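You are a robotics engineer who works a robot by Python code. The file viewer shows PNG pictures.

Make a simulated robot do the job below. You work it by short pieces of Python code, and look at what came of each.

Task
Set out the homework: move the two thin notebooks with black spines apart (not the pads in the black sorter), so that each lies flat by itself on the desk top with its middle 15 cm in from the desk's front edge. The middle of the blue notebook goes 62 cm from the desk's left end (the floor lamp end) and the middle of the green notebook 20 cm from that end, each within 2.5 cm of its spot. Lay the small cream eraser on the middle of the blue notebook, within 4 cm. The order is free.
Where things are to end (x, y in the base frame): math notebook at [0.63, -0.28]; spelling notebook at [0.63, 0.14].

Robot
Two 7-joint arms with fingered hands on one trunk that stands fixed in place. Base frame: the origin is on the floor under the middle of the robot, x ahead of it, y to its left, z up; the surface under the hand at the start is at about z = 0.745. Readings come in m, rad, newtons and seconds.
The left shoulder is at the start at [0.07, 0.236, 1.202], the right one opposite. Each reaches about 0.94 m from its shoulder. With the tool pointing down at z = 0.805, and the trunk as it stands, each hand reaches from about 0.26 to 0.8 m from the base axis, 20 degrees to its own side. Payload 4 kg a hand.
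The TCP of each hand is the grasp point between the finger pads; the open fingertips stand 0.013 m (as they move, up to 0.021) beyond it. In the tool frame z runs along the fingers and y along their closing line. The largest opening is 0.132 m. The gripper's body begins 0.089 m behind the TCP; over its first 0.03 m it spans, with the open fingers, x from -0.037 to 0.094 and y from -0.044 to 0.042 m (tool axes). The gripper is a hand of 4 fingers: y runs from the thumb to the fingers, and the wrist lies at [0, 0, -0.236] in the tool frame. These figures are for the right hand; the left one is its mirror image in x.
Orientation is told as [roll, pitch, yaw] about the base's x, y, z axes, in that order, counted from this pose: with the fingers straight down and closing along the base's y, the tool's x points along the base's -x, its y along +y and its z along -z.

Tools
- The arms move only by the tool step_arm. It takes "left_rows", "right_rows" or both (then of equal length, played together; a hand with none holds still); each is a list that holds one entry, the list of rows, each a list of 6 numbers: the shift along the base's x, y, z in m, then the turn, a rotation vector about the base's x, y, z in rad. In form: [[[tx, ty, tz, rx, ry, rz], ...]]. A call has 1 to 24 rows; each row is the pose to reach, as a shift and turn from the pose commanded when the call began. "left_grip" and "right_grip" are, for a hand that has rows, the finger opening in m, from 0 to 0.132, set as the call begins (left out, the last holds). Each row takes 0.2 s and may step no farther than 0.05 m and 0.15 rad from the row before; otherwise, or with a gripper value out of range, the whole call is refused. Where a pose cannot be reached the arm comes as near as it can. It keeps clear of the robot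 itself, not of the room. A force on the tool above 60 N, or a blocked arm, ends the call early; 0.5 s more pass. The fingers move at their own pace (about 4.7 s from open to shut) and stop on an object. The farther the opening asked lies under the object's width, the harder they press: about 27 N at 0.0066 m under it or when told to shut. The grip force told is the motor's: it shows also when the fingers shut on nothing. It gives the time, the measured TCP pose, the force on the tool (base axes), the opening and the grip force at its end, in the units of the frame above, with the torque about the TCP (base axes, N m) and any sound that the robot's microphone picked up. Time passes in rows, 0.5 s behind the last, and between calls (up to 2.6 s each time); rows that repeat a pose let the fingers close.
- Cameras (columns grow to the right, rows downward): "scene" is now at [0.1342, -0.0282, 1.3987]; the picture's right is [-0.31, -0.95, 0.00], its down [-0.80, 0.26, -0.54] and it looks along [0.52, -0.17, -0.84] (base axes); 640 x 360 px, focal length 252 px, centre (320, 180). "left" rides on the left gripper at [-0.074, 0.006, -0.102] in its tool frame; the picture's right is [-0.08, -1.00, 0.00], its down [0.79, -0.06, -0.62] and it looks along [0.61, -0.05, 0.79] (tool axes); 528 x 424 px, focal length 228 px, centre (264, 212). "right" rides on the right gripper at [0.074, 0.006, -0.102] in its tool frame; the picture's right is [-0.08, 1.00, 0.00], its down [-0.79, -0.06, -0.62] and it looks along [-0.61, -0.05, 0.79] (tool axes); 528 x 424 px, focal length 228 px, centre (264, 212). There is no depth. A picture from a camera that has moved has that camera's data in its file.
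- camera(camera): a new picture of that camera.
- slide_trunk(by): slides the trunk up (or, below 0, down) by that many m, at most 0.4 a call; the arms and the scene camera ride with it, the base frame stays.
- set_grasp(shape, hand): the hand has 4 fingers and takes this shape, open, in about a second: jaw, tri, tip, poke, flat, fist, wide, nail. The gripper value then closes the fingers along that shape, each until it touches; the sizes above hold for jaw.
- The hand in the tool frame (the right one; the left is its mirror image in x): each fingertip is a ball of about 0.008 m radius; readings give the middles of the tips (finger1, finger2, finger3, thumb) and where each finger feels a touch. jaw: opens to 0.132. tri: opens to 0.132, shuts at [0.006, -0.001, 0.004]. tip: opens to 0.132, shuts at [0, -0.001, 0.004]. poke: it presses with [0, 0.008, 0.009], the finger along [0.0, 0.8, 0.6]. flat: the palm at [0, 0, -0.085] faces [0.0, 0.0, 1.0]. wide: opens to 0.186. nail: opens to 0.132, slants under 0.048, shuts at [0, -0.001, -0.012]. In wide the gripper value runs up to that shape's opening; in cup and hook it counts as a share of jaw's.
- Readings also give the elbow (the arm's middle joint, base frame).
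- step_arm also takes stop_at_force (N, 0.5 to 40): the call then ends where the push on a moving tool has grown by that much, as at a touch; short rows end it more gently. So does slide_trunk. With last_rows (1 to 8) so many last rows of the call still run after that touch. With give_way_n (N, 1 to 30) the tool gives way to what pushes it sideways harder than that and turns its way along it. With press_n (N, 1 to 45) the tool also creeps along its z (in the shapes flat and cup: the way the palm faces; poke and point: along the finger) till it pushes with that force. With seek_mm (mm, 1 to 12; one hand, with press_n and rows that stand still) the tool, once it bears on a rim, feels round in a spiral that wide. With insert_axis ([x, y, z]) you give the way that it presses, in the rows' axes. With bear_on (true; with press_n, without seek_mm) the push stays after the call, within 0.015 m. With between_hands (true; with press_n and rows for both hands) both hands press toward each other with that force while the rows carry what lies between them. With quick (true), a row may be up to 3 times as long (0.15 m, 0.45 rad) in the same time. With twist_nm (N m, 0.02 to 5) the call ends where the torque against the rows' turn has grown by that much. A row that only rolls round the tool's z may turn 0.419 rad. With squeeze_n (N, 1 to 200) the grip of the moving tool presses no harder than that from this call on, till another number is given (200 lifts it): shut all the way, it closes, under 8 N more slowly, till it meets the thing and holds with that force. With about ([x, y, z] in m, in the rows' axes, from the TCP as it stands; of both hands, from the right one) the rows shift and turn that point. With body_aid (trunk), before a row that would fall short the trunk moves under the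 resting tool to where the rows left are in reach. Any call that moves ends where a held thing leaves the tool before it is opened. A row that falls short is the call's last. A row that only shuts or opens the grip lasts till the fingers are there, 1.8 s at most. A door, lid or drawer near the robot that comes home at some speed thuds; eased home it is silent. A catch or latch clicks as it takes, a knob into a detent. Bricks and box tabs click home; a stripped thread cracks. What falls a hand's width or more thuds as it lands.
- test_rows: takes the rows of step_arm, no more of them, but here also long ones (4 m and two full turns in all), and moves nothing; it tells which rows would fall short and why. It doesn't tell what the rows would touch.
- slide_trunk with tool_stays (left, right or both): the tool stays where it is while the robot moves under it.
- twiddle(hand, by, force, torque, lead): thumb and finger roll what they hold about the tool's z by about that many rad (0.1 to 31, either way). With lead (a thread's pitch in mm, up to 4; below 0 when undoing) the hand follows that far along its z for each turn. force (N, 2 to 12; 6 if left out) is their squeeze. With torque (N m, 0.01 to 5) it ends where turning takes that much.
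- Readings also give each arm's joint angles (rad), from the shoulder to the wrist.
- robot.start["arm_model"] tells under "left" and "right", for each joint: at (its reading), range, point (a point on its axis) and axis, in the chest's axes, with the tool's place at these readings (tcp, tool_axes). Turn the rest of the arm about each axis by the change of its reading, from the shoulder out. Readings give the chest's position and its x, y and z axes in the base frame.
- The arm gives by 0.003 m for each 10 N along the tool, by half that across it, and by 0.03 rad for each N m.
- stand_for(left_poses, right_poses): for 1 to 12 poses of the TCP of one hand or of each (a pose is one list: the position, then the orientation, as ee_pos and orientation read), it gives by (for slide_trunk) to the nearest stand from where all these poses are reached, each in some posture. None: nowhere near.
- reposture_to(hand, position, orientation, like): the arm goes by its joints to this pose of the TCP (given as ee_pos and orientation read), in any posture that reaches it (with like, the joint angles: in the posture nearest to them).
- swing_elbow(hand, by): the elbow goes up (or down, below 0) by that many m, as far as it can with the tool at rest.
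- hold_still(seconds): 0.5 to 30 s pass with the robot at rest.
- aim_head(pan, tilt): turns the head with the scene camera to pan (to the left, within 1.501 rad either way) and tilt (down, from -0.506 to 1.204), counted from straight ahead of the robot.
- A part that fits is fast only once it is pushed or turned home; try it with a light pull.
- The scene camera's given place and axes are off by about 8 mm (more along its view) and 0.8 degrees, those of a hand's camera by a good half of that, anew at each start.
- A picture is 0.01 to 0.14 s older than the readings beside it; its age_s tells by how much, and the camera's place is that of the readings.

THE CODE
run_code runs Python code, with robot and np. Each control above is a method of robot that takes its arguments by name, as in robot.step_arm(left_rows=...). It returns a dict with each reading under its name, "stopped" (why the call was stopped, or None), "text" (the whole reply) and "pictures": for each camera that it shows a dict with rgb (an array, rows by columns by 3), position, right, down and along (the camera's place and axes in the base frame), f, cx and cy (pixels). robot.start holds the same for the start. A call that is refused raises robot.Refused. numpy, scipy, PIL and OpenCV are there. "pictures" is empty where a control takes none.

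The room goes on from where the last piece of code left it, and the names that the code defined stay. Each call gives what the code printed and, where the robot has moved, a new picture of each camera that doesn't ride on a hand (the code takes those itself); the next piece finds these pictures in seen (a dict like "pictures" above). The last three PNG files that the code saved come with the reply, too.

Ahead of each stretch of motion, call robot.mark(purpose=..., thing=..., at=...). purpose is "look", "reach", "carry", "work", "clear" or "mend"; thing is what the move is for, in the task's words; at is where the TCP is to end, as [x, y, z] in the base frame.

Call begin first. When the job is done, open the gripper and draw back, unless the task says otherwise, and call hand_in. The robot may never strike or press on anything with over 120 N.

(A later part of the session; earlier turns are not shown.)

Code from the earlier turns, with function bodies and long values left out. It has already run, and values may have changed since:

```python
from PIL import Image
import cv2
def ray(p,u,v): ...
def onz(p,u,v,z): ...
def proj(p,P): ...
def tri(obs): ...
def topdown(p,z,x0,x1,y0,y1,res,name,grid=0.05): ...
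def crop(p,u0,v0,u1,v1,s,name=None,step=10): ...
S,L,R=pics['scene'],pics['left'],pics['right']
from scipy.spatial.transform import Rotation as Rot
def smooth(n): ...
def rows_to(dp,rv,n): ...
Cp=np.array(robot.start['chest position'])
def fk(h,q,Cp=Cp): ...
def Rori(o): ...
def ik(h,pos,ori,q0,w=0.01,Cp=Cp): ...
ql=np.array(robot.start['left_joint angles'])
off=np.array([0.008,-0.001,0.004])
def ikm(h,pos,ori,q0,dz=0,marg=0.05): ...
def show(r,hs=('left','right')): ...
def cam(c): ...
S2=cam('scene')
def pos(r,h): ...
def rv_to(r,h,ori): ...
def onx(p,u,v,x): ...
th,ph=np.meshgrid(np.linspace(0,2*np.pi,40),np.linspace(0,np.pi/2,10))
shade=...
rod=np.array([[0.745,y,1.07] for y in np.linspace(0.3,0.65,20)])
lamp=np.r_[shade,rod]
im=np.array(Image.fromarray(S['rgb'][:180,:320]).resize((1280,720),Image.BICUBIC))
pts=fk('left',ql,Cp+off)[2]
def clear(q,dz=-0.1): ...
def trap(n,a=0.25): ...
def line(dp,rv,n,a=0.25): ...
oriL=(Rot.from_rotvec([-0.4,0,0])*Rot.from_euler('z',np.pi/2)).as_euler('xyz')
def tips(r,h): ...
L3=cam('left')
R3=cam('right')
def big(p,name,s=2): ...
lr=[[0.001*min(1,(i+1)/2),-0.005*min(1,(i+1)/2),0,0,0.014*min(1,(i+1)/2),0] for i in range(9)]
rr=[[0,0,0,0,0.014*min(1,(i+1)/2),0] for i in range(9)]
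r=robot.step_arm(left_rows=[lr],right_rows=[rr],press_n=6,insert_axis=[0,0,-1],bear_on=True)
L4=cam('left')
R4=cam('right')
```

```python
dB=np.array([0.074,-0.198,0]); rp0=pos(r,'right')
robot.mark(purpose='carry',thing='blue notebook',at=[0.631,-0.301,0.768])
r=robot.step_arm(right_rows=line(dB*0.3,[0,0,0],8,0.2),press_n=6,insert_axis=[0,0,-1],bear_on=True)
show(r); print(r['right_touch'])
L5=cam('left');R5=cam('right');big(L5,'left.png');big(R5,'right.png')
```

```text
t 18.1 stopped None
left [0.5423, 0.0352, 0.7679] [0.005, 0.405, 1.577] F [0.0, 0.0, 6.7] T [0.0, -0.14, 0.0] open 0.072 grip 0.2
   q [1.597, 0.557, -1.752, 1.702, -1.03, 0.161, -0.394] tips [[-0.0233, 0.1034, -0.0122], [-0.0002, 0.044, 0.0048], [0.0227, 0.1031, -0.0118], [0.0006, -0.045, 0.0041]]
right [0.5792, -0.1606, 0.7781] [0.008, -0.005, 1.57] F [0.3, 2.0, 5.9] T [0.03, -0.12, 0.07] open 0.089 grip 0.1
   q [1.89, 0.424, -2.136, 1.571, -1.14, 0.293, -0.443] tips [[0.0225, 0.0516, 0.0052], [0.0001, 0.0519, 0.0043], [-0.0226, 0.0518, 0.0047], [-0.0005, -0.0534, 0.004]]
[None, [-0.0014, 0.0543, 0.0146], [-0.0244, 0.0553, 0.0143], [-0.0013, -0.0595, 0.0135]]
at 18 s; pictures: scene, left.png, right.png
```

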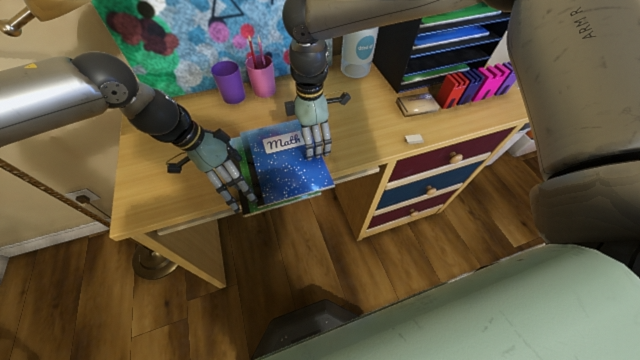

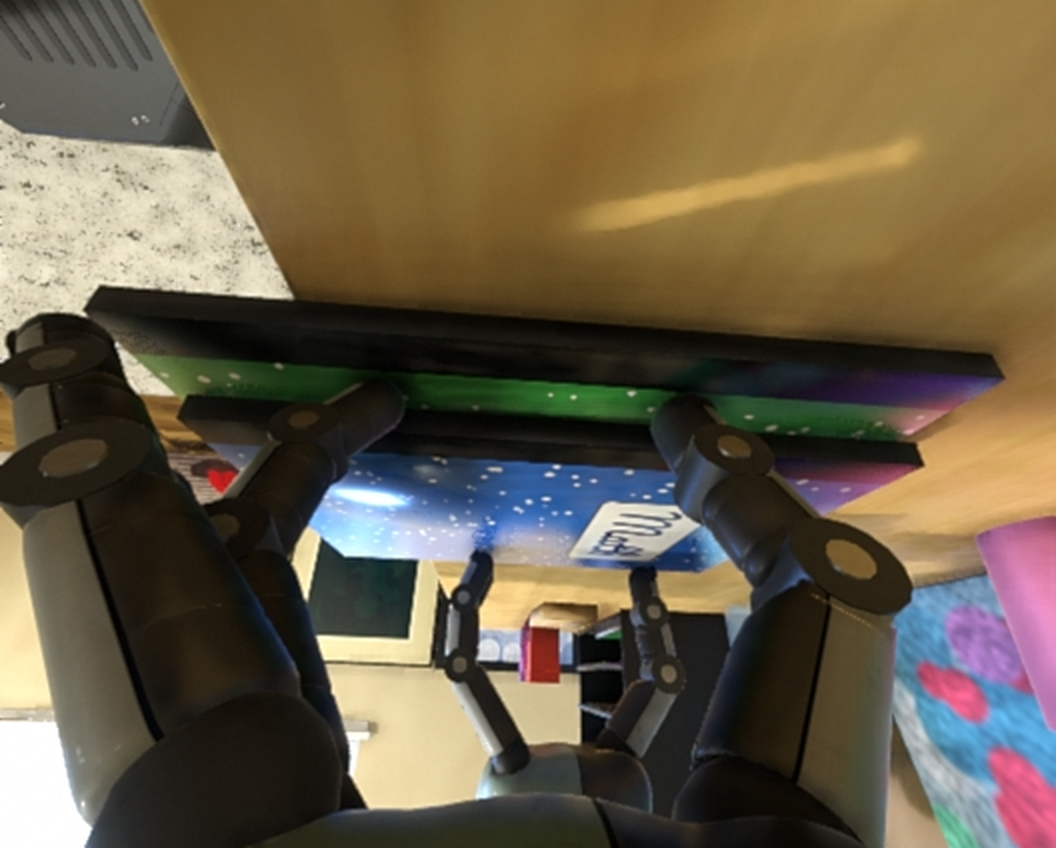

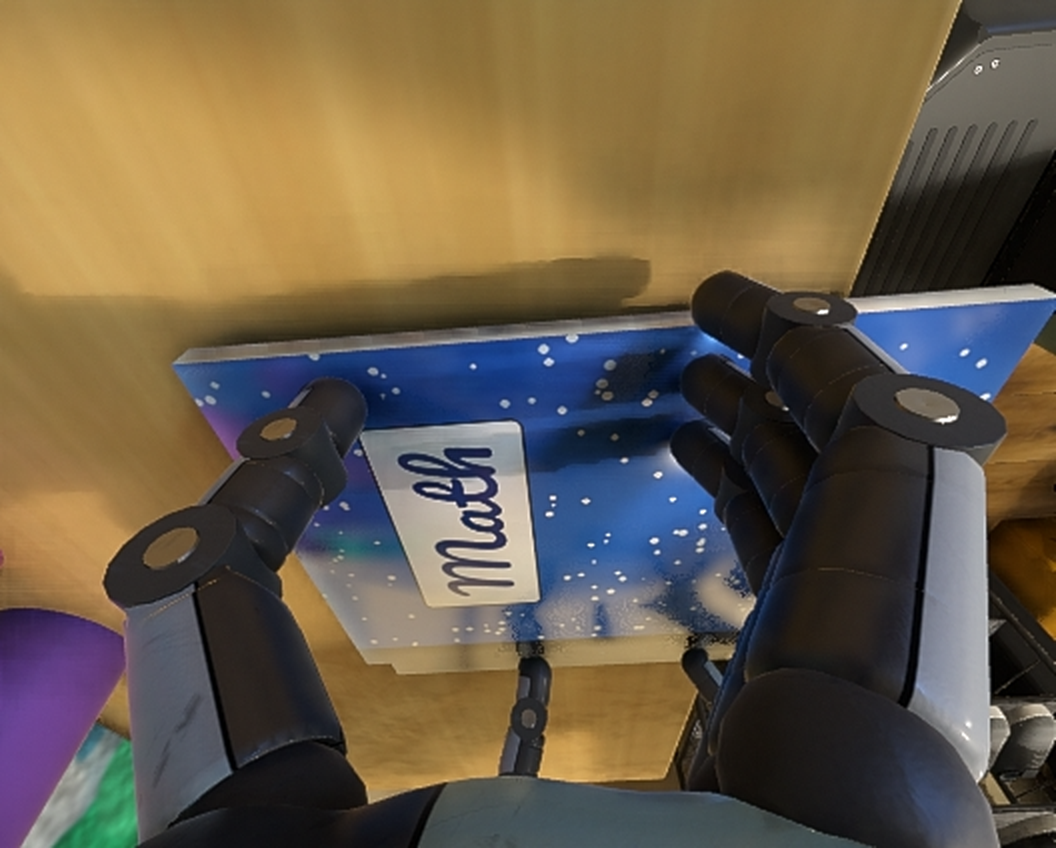

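```python
c=robot.camera(camera='left'); print(c.keys()); print(c['text'])
print(r['text'])
a=crop(L4,60,180,160,250,8); b=crop(L5,60,180,160,250,8); c2=crop(L4,380,190,480,260,8); d=crop(L5,380,190,480,260,8)
Image.fromarray(np.vstack([np.hstack([a,b]),np.hstack([c2,d])])).save('a.png')
crop(L5,210,250,360,390,8,'b.png')
```

```text
dict_keys(['stopped', 'text', 'taken', 'pictures'])
taken
clock: 18.1
left_ee_pos: [0.5423, 0.0352, 0.7679]
left_orientation: [0.005, 0.405, 1.577]
left_contact_force: [0.0, 0.0, 6.7]
left_still pressing with: 6
left_ft_torque: [0.0, -0.14, 0.0]
left_opening: 0.072
left_grip_force: 0.2
left_shape: tip
left_fingertips: [[-0.0233, 0.1034, -0.0122], [-0.0002, 0.044, 0.0048], [0.0227, 0.1031, -0.0118], [0.0006, -0.045, 0.0041]]
left_touch: [-, [-0.0046, 0.0459, 0.0143], -, [-0.0062, -0.0512, 0.0133]]
left_joint angles: [1.597, 0.557, -1.752, 1.702, -1.03, 0.161, -0.394]
left_elbow: [0.3801, 0.395, 1.1001]
right_ee_pos: [0.5792, -0.1606, 0.7781]
right_orientation: [0.008, -0.005, 1.57]
right_contact_force: [0.3, 2.0, 5.9]
right_still pressing with: 6
right_ft_torque: [0.03, -0.12, 0.07]
right_opening: 0.089
right_grip_force: 0.1
right_shape: jaw
right_fingertips: [[0.0225, 0.0516, 0.0052], [0.0001, 0.0519, 0.0043], [-0.0226, 0.0518, 0.0047], [-0.0005, -0.0534, 0.004]]
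right_touch: [-, [-0.0014, 0.0543, 0.0146], [-0.0244, 0.0553, 0.0143], [-0.0013, -0.0595, 0.0135]]
right_joint angles: [1.89, 0.424, -2.136, 1.571, -1.14, 0.293, -0.443]
right_elbow: [0.3854, -0.3539, 1.1853]
right joints allow a turn about the tool's z of: [3.491, -2.618]
trunk travel left (down, up): [-0.581, 0.359]
chest position: [0.0071, -0.0005, 1.1073]
chest axes: [[1.0, 0.0, -0.0069], [0.0, 1.0, 0.0004], [0.0069, -0.0004, 1.0]]
head pan, tilt: [-0.319, 0.986]
at 18 s; pictures: a.png, b.png
```

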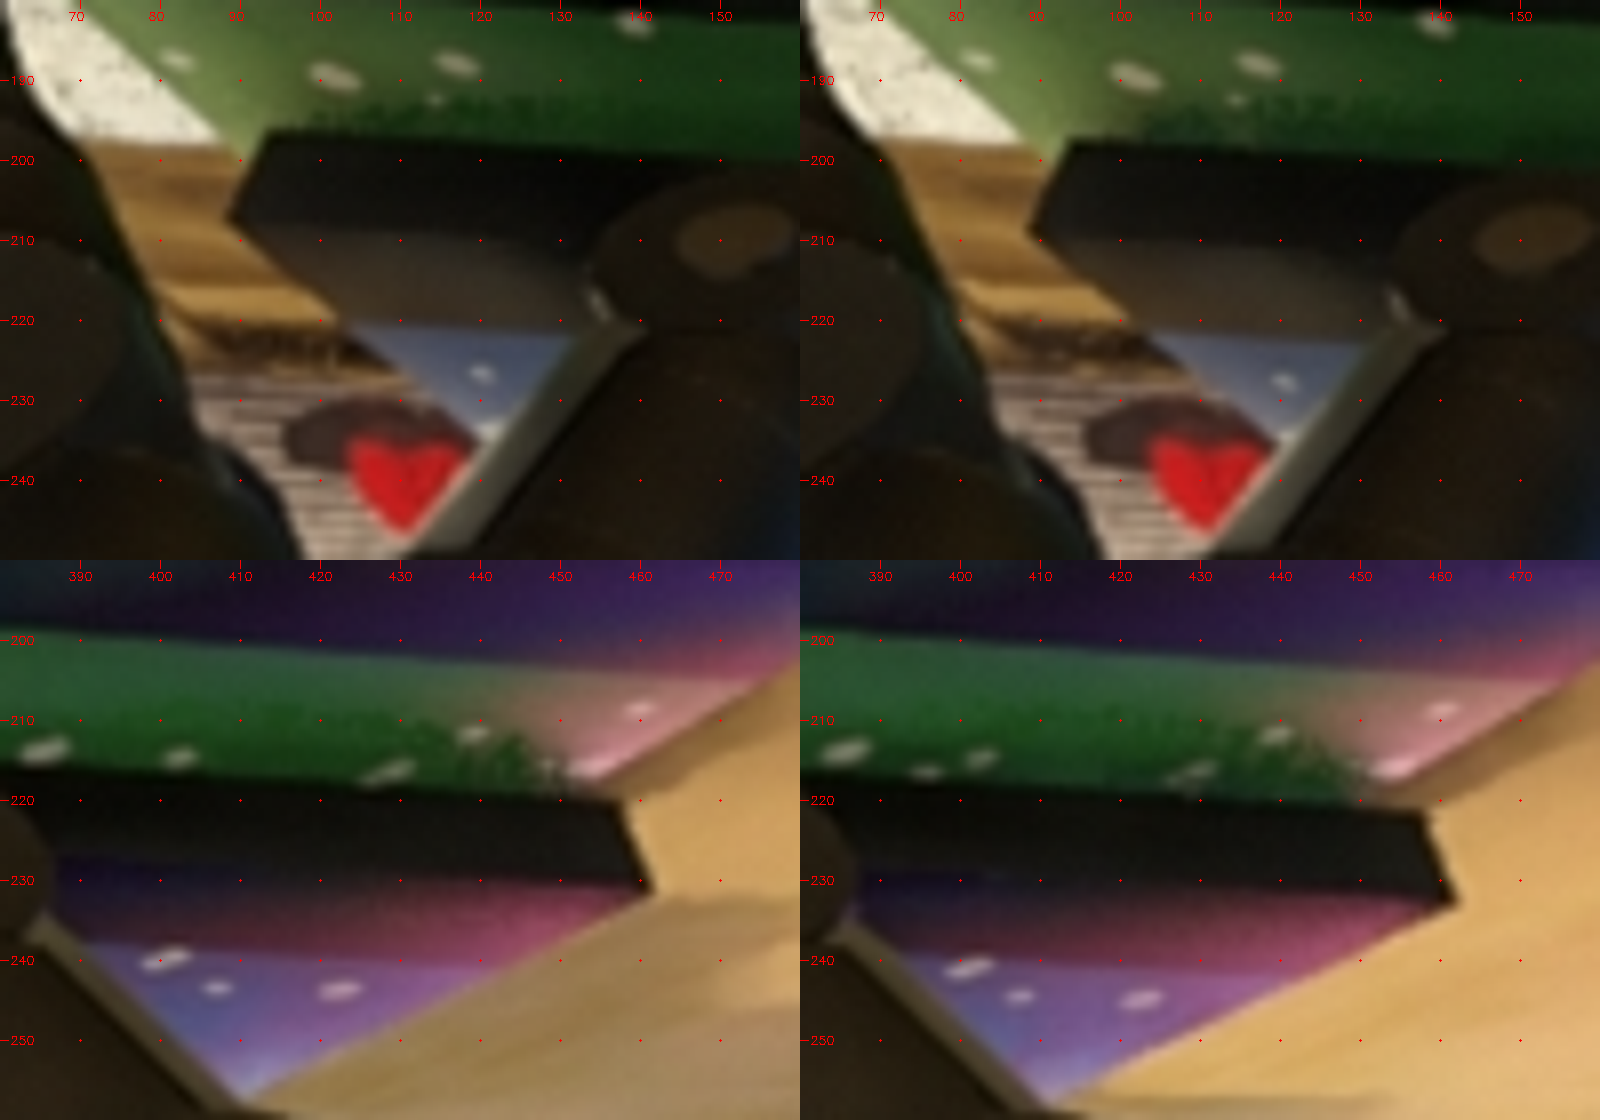

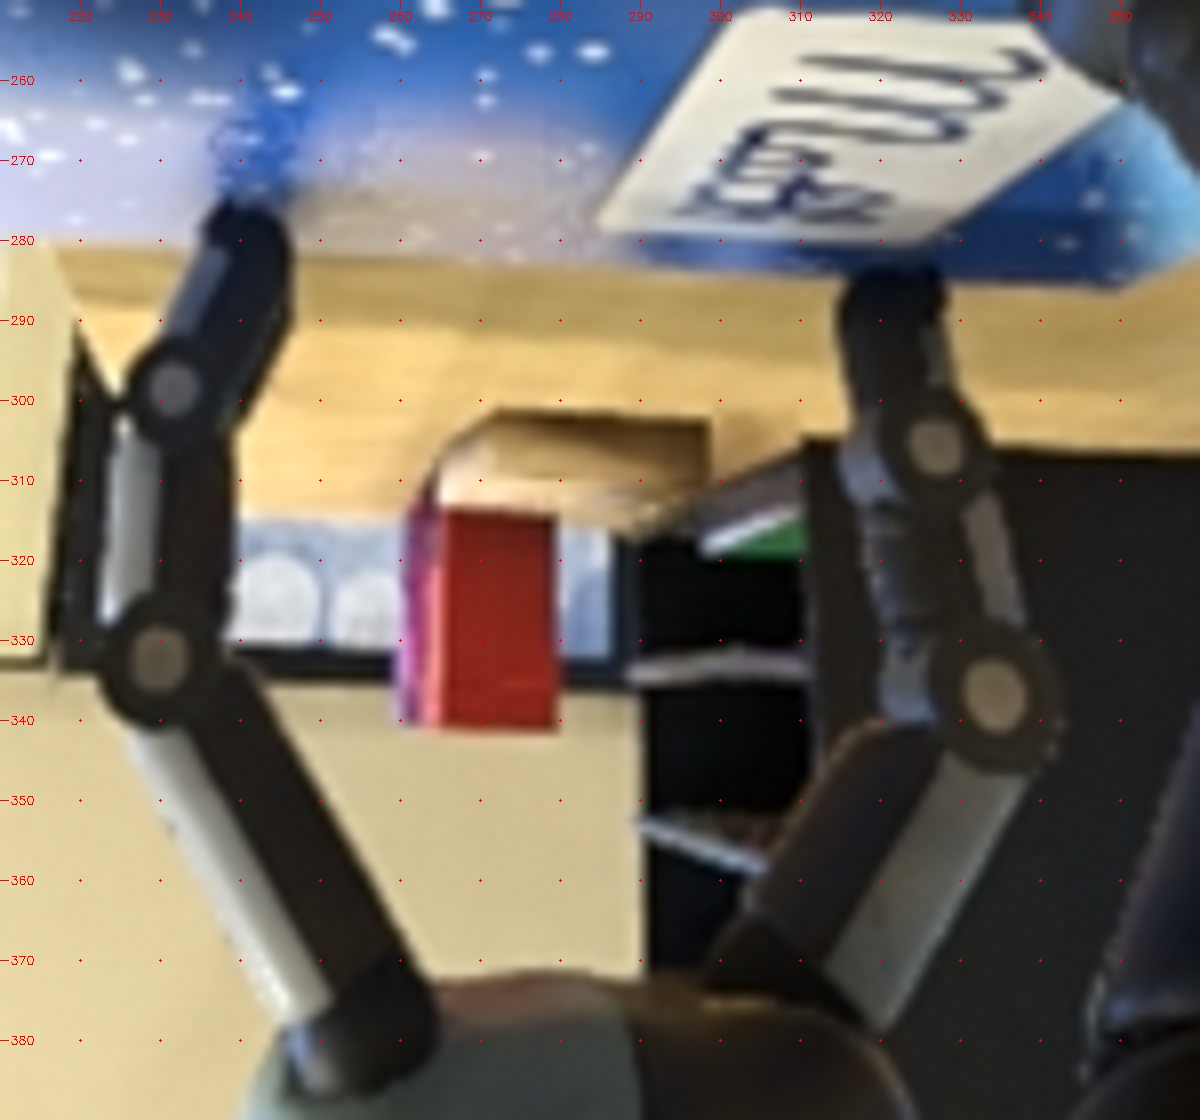

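```python
robot.mark(purpose='mend',thing='blue notebook: fingertips slipped, set the pads on it',at=[0.558,-0.10,0.76])
d=np.array([0.558,-0.10,0.790])-pos(r,'right')
rows=[[d[0]*s,d[1]*s,d[2]*u,0,0,0] for s,u in zip([0,0.15,0.5,0.85,1],[0.6,1,1,1,1])]
r=robot.step_arm(right_rows=[rows]); show(r)
r=robot.set_grasp(shape='wide',hand='right'); show(r)
print(tips(r,'right'))
L6=cam('left');R6=cam('right')
crop(L6,150,240,390,400,6,'b.png'); big(R6,'right.png')
```

```text
t 19.6 stopped None
left [0.5425, 0.0351, 0.7678] [0.006, 0.404, 1.576] F [-2.1, 0.9, 6.8] T [-0.02, -0.15, 0.02] open 0.0721 grip 0.0
   q [1.597, 0.557, -1.751, 1.702, -1.031, 0.162, -0.394] tips [[-0.0233, 0.1034, -0.0122], [-0.0002, 0.044, 0.0048], [0.0227, 0.1031, -0.0118], [0.0003, -0.045, 0.003]]
right [0.5571, -0.1011, 0.7867] [0.014, 0.002, 1.57] F [0.1, 0.7, 0.4] T [-0.01, -0.02, 0.03] open 0.0881 grip 0.1
   q [1.883, 0.328, -2.059, 1.607, -1.18, 0.286, -0.307] tips [[0.0225, 0.0516, 0.0052], [0.0001, 0.0519, 0.0043], [-0.0226, 0.0518, 0.0047], [0.0001, -0.0534, 0.0039]]
t 20.4 stopped None
left [0.5425, 0.0352, 0.768] [0.003, 0.402, 1.575] F [-2.8, 0.9, 6.2] T [0.02, -0.26, 0.09] open 0.0729 grip 0.1
   q [1.597, 0.559, -1.751, 1.705, -1.03, 0.157, -0.393] tips [[-0.0233, 0.1034, -0.0122], [-0.0002, 0.044, 0.0048], [0.0227, 0.1031, -0.0118], [0.0004, -0.0451, 0.0038]]
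right [0.5573, -0.1013, 0.7869] [0.014, 0.002, 1.57] F [0.3, 0.1, 0.6] T [0.01, 0.0, -0.01] open 0.1539 grip 0.0
   q [1.883, 0.33, -2.059, 1.606, -1.18, 0.288, -0.309] tips [[0.023, 0.1009, -0.0121], [-0.0008, 0.1015, -0.0116], [-0.0231, 0.1015, -0.0118], [0.0004, -0.0971, -0.0105]]
[[ 0.4566 -0.1242  0.8005]
 [ 0.456  -0.1004  0.7999]
 [ 0.456  -0.0781  0.8001]
 [ 0.6545 -0.1018  0.796 ]]
at 21 s; pictures: scene, b.png, right.png
```

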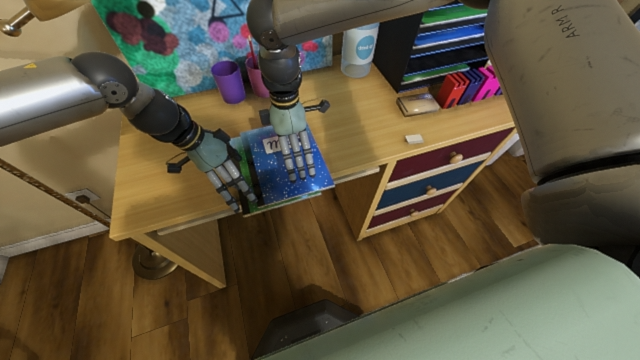

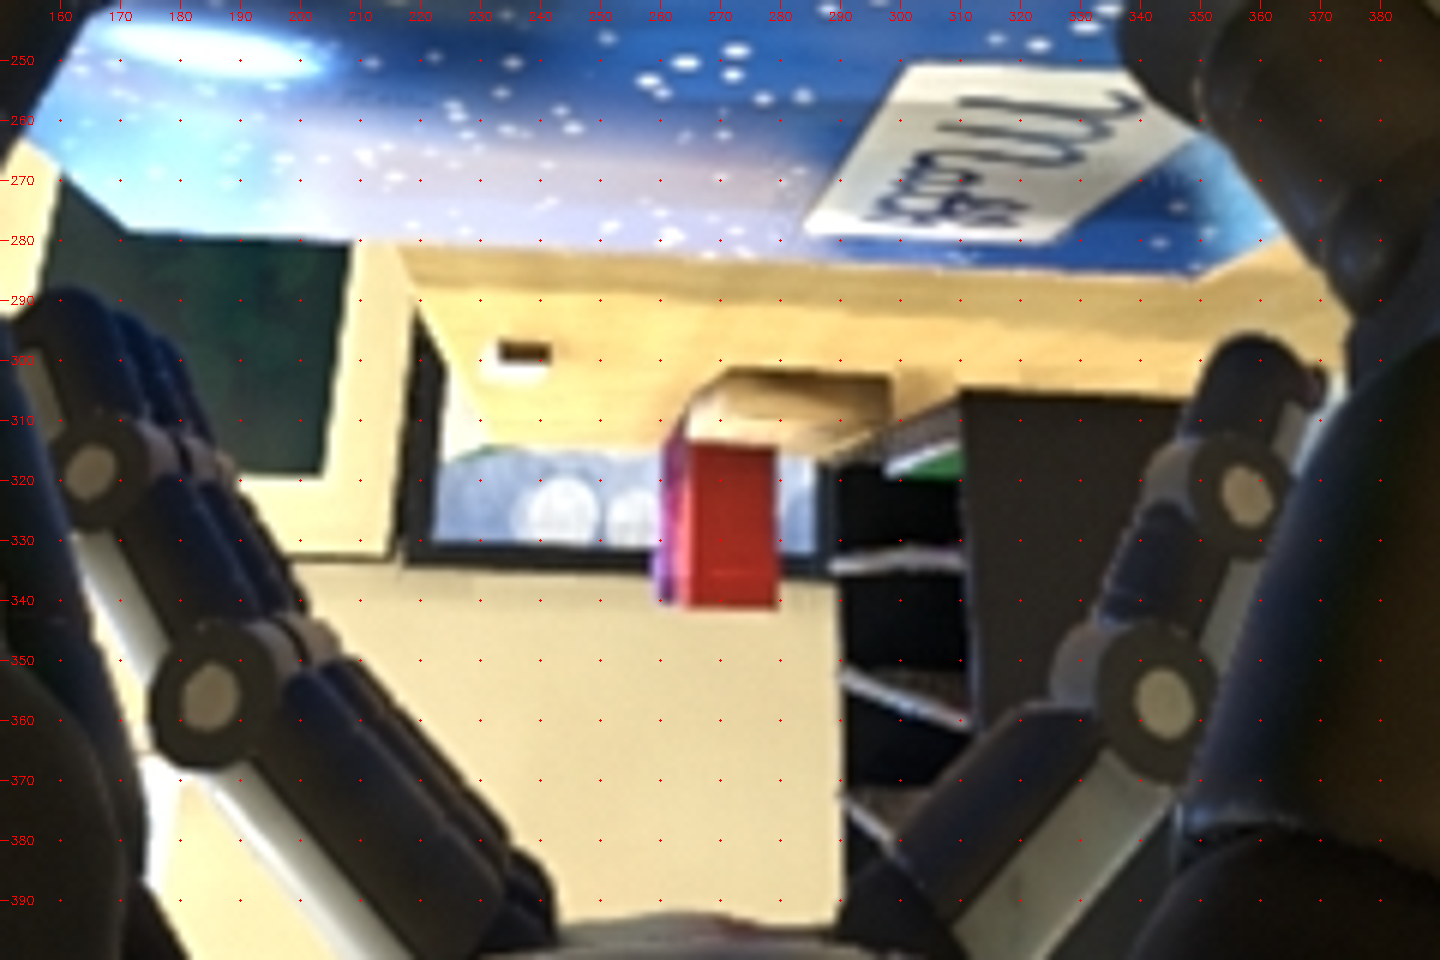

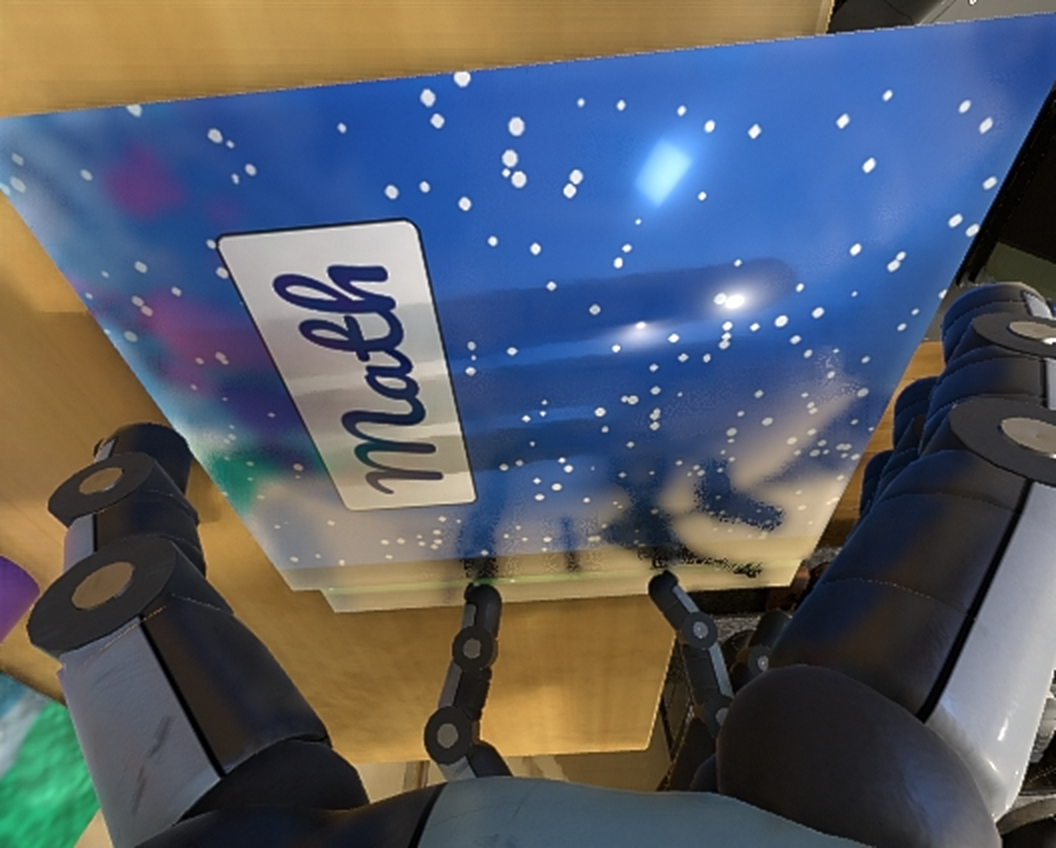

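```python
robot.mark(purpose='reach',thing='blue notebook',at=[0.559,-0.101,0.758])
rows=[[0.002,0,z,0,0,0] for z in [-0.005,-0.011,-0.014,-0.014,-0.014,-0.014,-0.014,-0.014]]
r=robot.step_arm(right_rows=[rows],press_n=7,insert_axis=[0,0,-1],bear_on=True); show(r)
print(r['right_touch'],tips(r,'right'))
L7=cam('left');R7=cam('right')
big(L7,'left.png'); big(R7,'right.png')
```

```text
t 22.6 stopped None
left [0.5424, 0.035, 0.7678] [0.005, 0.402, 1.575] F [-1.3, 1.6, 7.8] T [0.0, -0.17, 0.03] open 0.0729 grip 0.1
   q [1.595, 0.555, -1.752, 1.7, -1.03, 0.161, -0.396] tips [[-0.0233, 0.1034, -0.0122], [-0.0002, 0.044, 0.0048], [0.0227, 0.1031, -0.0118], [0.0004, -0.0472, 0.0042]]
right [0.5594, -0.1007, 0.7558] [0.014, 0.0, 1.57] F [-0.6, -1.5, 8.0] T [0.02, 0.08, 0.04] open 0.1858 grip 0.1
   q [1.822, 0.316, -2.08, 1.571, -1.145, 0.246, -0.325] tips [[0.0231, 0.103, -0.0129], [-0.0001, 0.1019, -0.0131], [-0.023, 0.102, -0.0131], [-0.0008, -0.1031, -0.0172]]
[[0.0232, 0.1023, -0.0056], [-0.0008, 0.1016, -0.0061], [-0.0232, 0.1019, -0.0063], [0.0011, -0.103, -0.0087]] [[ 0.4566 -0.1237  0.7701]
 [ 0.4577 -0.1005  0.7703]
 [ 0.4576 -0.0776  0.7703]
 [ 0.6627 -0.1     0.7716]]
at 23 s; pictures: scene, left.png, right.png
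```

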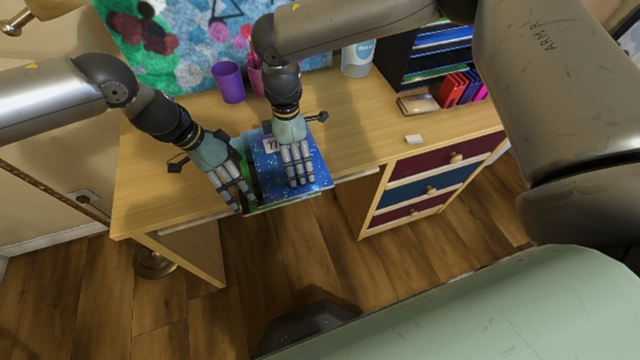

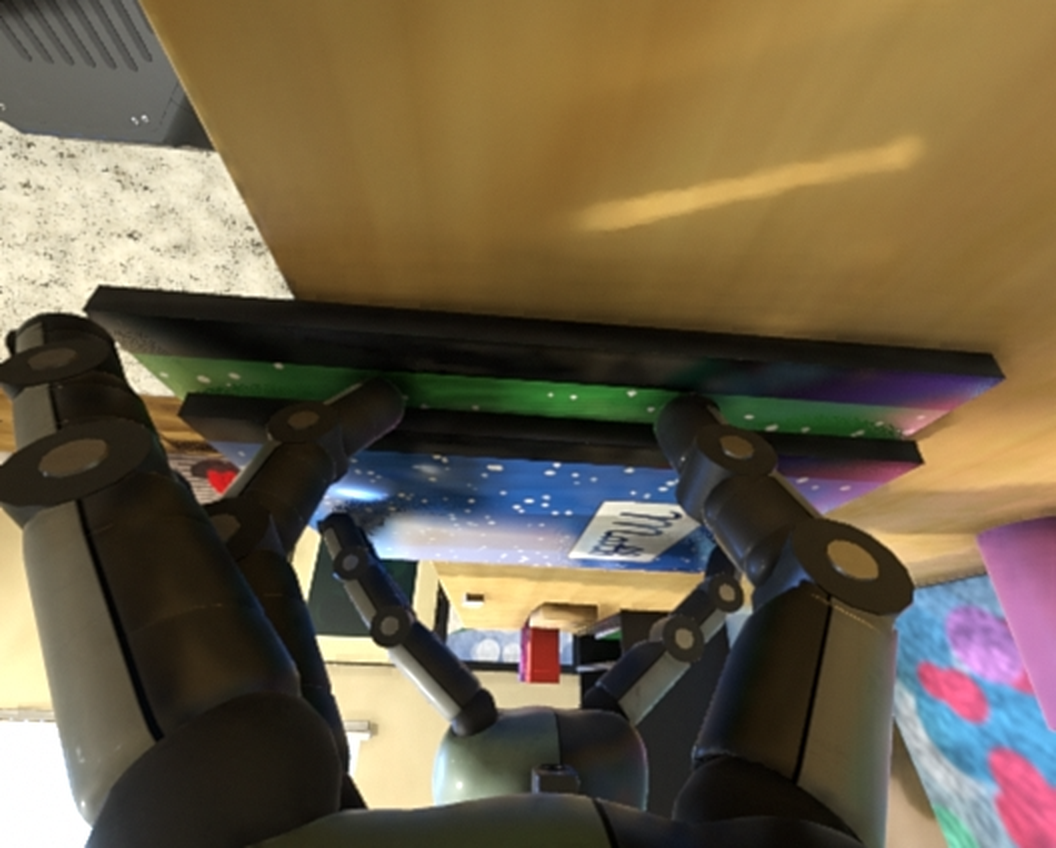

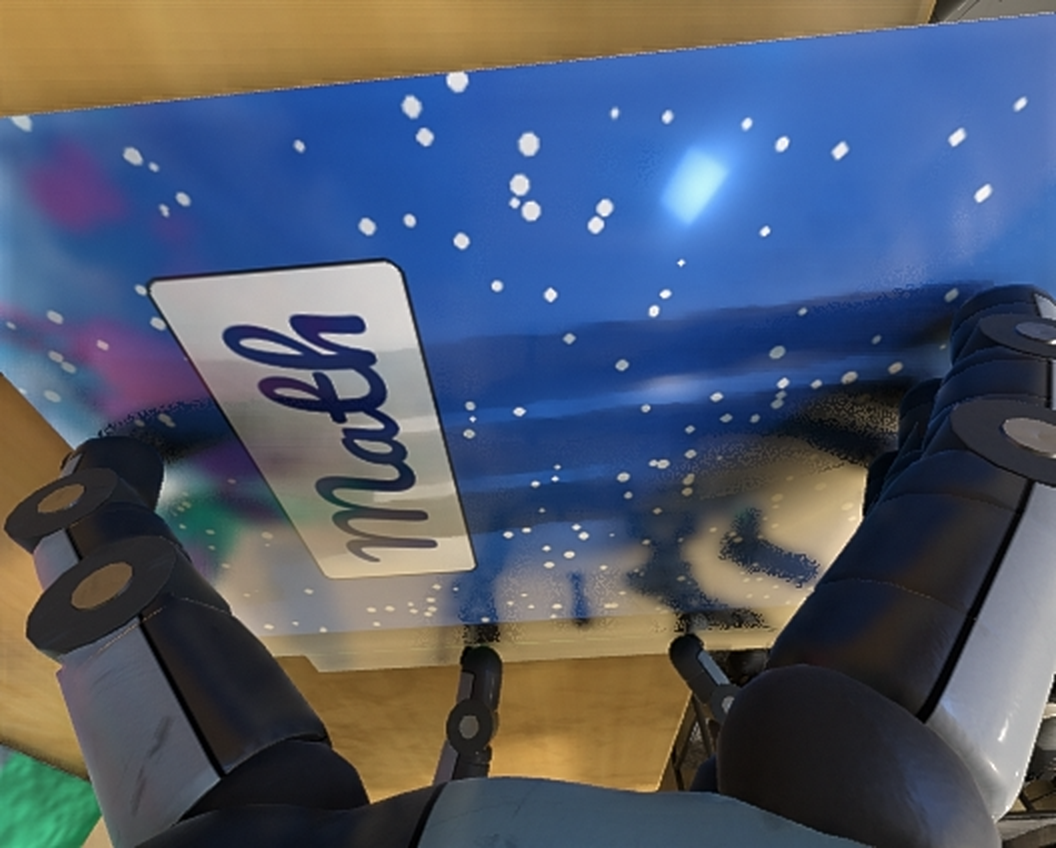

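```python
dB=np.array([0.074,-0.197,0]); rp0=pos(r,'right')
robot.mark(purpose='carry',thing='blue notebook',at=[0.633,-0.298,0.747])
r=robot.step_arm(right_rows=line(dB*0.22,[0,0,0],6,0.2),press_n=7,insert_axis=[0,0,-1],bear_on=True)
show(r); print(r['right_touch'])
L8=cam('left');R8=cam('right');big(L8,'left.png');big(R8,'right.png')
```

```text
t 24.3 stopped None
left [0.5426, 0.0349, 0.7677] [0.005, 0.404, 1.575] F [0.5, 0.2, 5.8] T [0.02, -0.13, 0.04] open 0.0726 grip 0.1
   q [1.595, 0.557, -1.751, 1.702, -1.03, 0.161, -0.394] tips [[-0.0233, 0.1034, -0.0122], [-0.0002, 0.044, 0.0048], [0.0227, 0.1031, -0.0118], [0.0001, -0.0463, 0.0034]]
right [0.5756, -0.1423, 0.7548] [0.015, -0.002, 1.569] F [0.1, 2.2, 6.9] T [0.03, -0.03, 0.01] open 0.1857 grip 0.0
   q [1.833, 0.386, -2.112, 1.543, -1.14, 0.262, -0.424] tips [[0.0236, 0.1027, -0.0125], [-0.0001, 0.1019, -0.0131], [-0.0223, 0.1026, -0.0125], [-0.0008, -0.1031, -0.0172]]
[[0.0226, 0.1013, -0.006], [0.0, 0.102, -0.0053], [-0.023, 0.1016, -0.0059], [0.0002, -0.1033, -0.0078]]
at 24 s; pictures: scene, left.png, right.png
```

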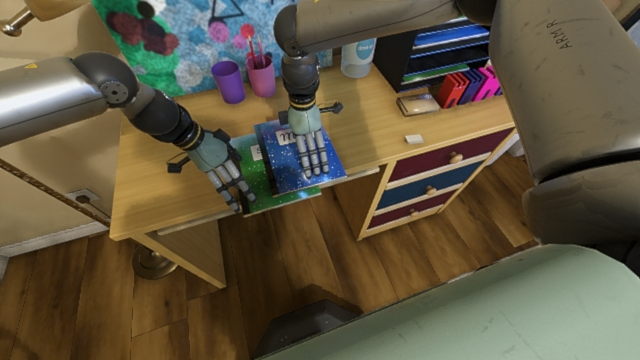

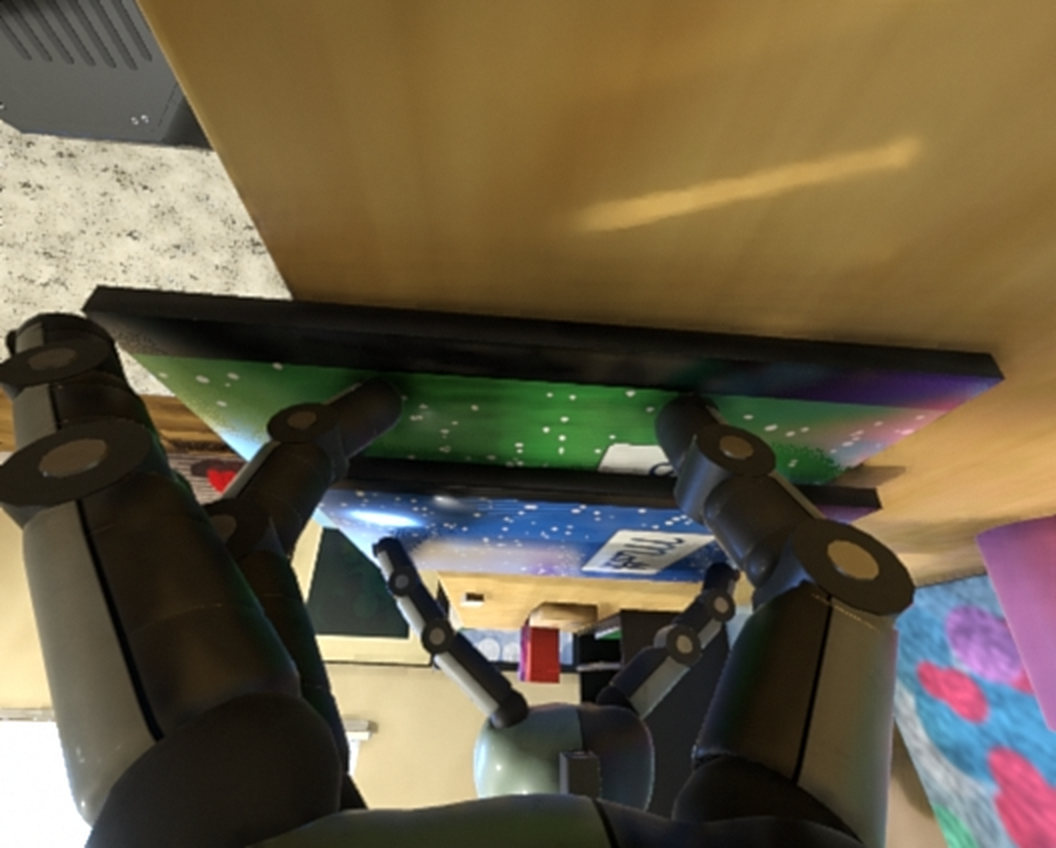

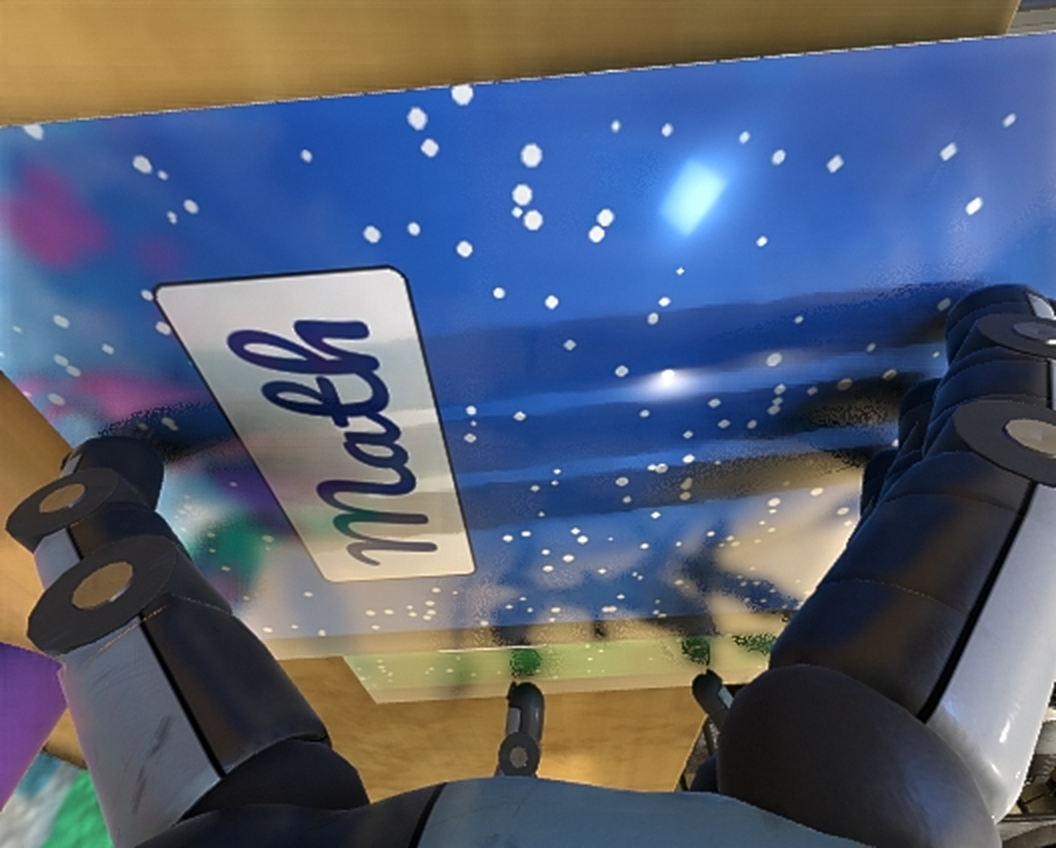

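```python
robot.mark(purpose='carry',thing='blue notebook',at=[0.633,-0.298,0.747])
r=robot.step_arm(right_rows=line(dB*0.78+[0,-0.002,0],[0,0,0],24,0.15),press_n=7,insert_axis=[0,0,-1])
show(r); print(r['right_touch']); print([l for l in r['text'].split('\n') if 'sound' in l or 'heard' in l])
L9=cam('left');R9=cam('right');S9=cam('scene');big(L9,'left.png');big(R9,'right.png')
topdown(S9,0.754,0.35,0.98,-0.85,0.42,0.0008,'td_s.png')
```

```text
t 29.6 stopped None
left [0.5422, 0.0345, 0.7696] [0.009, 0.402, 1.576] F [-1.3, 0.3, 6.0] T [0.01, 0.06, -0.03] open 0.0725 grip 0.0
   q [1.595, 0.559, -1.749, 1.702, -1.033, 0.162, -0.396] tips [[-0.0233, 0.1034, -0.0122], [-0.0002, 0.044, 0.0048], [0.0227, 0.1031, -0.0118], [0.0007, -0.0453, 0.0025]]
right [0.6325, -0.3012, 0.7396] [0.015, 0.0, 1.569] F [-1.3, -1.2, 0.2] T [-0.01, -0.01, 0.02] open 0.1847 grip 0.0
   q [1.817, 0.538, -2.251, 1.264, -1.105, 0.367, -0.831] tips [[0.0228, 0.103, -0.0135], [0.0003, 0.102, -0.0116], [-0.0223, 0.1026, -0.0125], [-0.0008, -0.1031, -0.0172]]
Traceback (most recent call last):
  File "code19", line 4, in <module>
    show(r); print(r['right_touch']); print([l for l in r['text'].split('\n') if 'sound' in l or 'heard' in l])
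                   ~^^^^^^^^^^^^^^^
KeyError: 'right_touch'
at 30 s; pictures: scene
```

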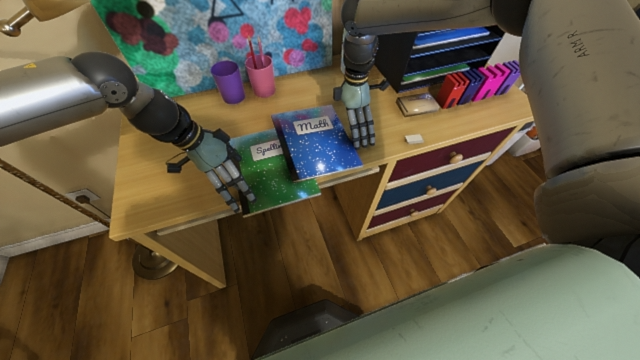

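```python
print(r['text']); print(tips(r,'right'),tips(r,'left'))
L9=cam('left');R9=cam('right');S9=cam('scene');big(L9,'left.png');big(R9,'right.png')
topdown(S9,0.758,0.35,0.98,-0.85,0.42,0.0008,'td_s.png')
```

```text
clock: 29.6
left_ee_pos: [0.5422, 0.0345, 0.7696]
left_orientation: [0.009, 0.402, 1.576]
left_contact_force: [-1.3, 0.3, 6.0]
left_still pressing with: 6
left_ft_torque: [0.01, 0.06, -0.03]
left_opening: 0.0725
left_grip_force: 0.0
left_shape: tip
left_fingertips: [[-0.0233, 0.1034, -0.0122], [-0.0002, 0.044, 0.0048], [0.0227, 0.1031, -0.0118], [0.0007, -0.0453, 0.0025]]
left_touch: [-, [-0.0056, 0.0458, 0.0144], -, [-0.006, -0.0514, 0.0117]]
left_joint angles: [1.595, 0.559, -1.749, 1.702, -1.033, 0.162, -0.396]
left_elbow: [0.382, 0.3924, 1.1013]
right_ee_pos: [0.6325, -0.3012, 0.7396]
right_orientation: [0.015, 0.0, 1.569]
right_contact_force: [-1.3, -1.2, 0.2]
right_ft_torque: [-0.01, -0.01, 0.02]
right_opening: 0.1847
right_grip_force: 0.0
right_shape: wide
right_fingertips: [[0.0228, 0.103, -0.0135], [0.0003, 0.102, -0.0116], [-0.0223, 0.1026, -0.0125], [-0.0008, -0.1031, -0.0172]]
right_joint angles: [1.817, 0.538, -2.251, 1.264, -1.105, 0.367, -0.831]
right_elbow: [0.3774, -0.3916, 1.1565]
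right joints allow a turn about the tool's z of: [4.014, -2.269]
trunk travel left (down, up): [-0.581, 0.359]
chest position: [0.0081, 0.0004, 1.1082]
chest axes: [[1.0, 0.0, -0.0077], [0.0, 1.0, 0.0011], [0.0077, -0.0011, 1.0]]
head pan, tilt: [-0.319, 0.986]
[[ 0.5297 -0.3238  0.7546]
 [ 0.5307 -0.3013  0.7527]
 [ 0.5301 -0.2787  0.7536]
 [ 0.7358 -0.3006  0.7553]] [[0.4388 0.0605 0.7726]
 [0.4982 0.0327 0.7655]
 [0.4393 0.0181 0.7902]
 [0.5875 0.033  0.7672]]
at 30 s; pictures: left.png, right.png, td_s.png
```

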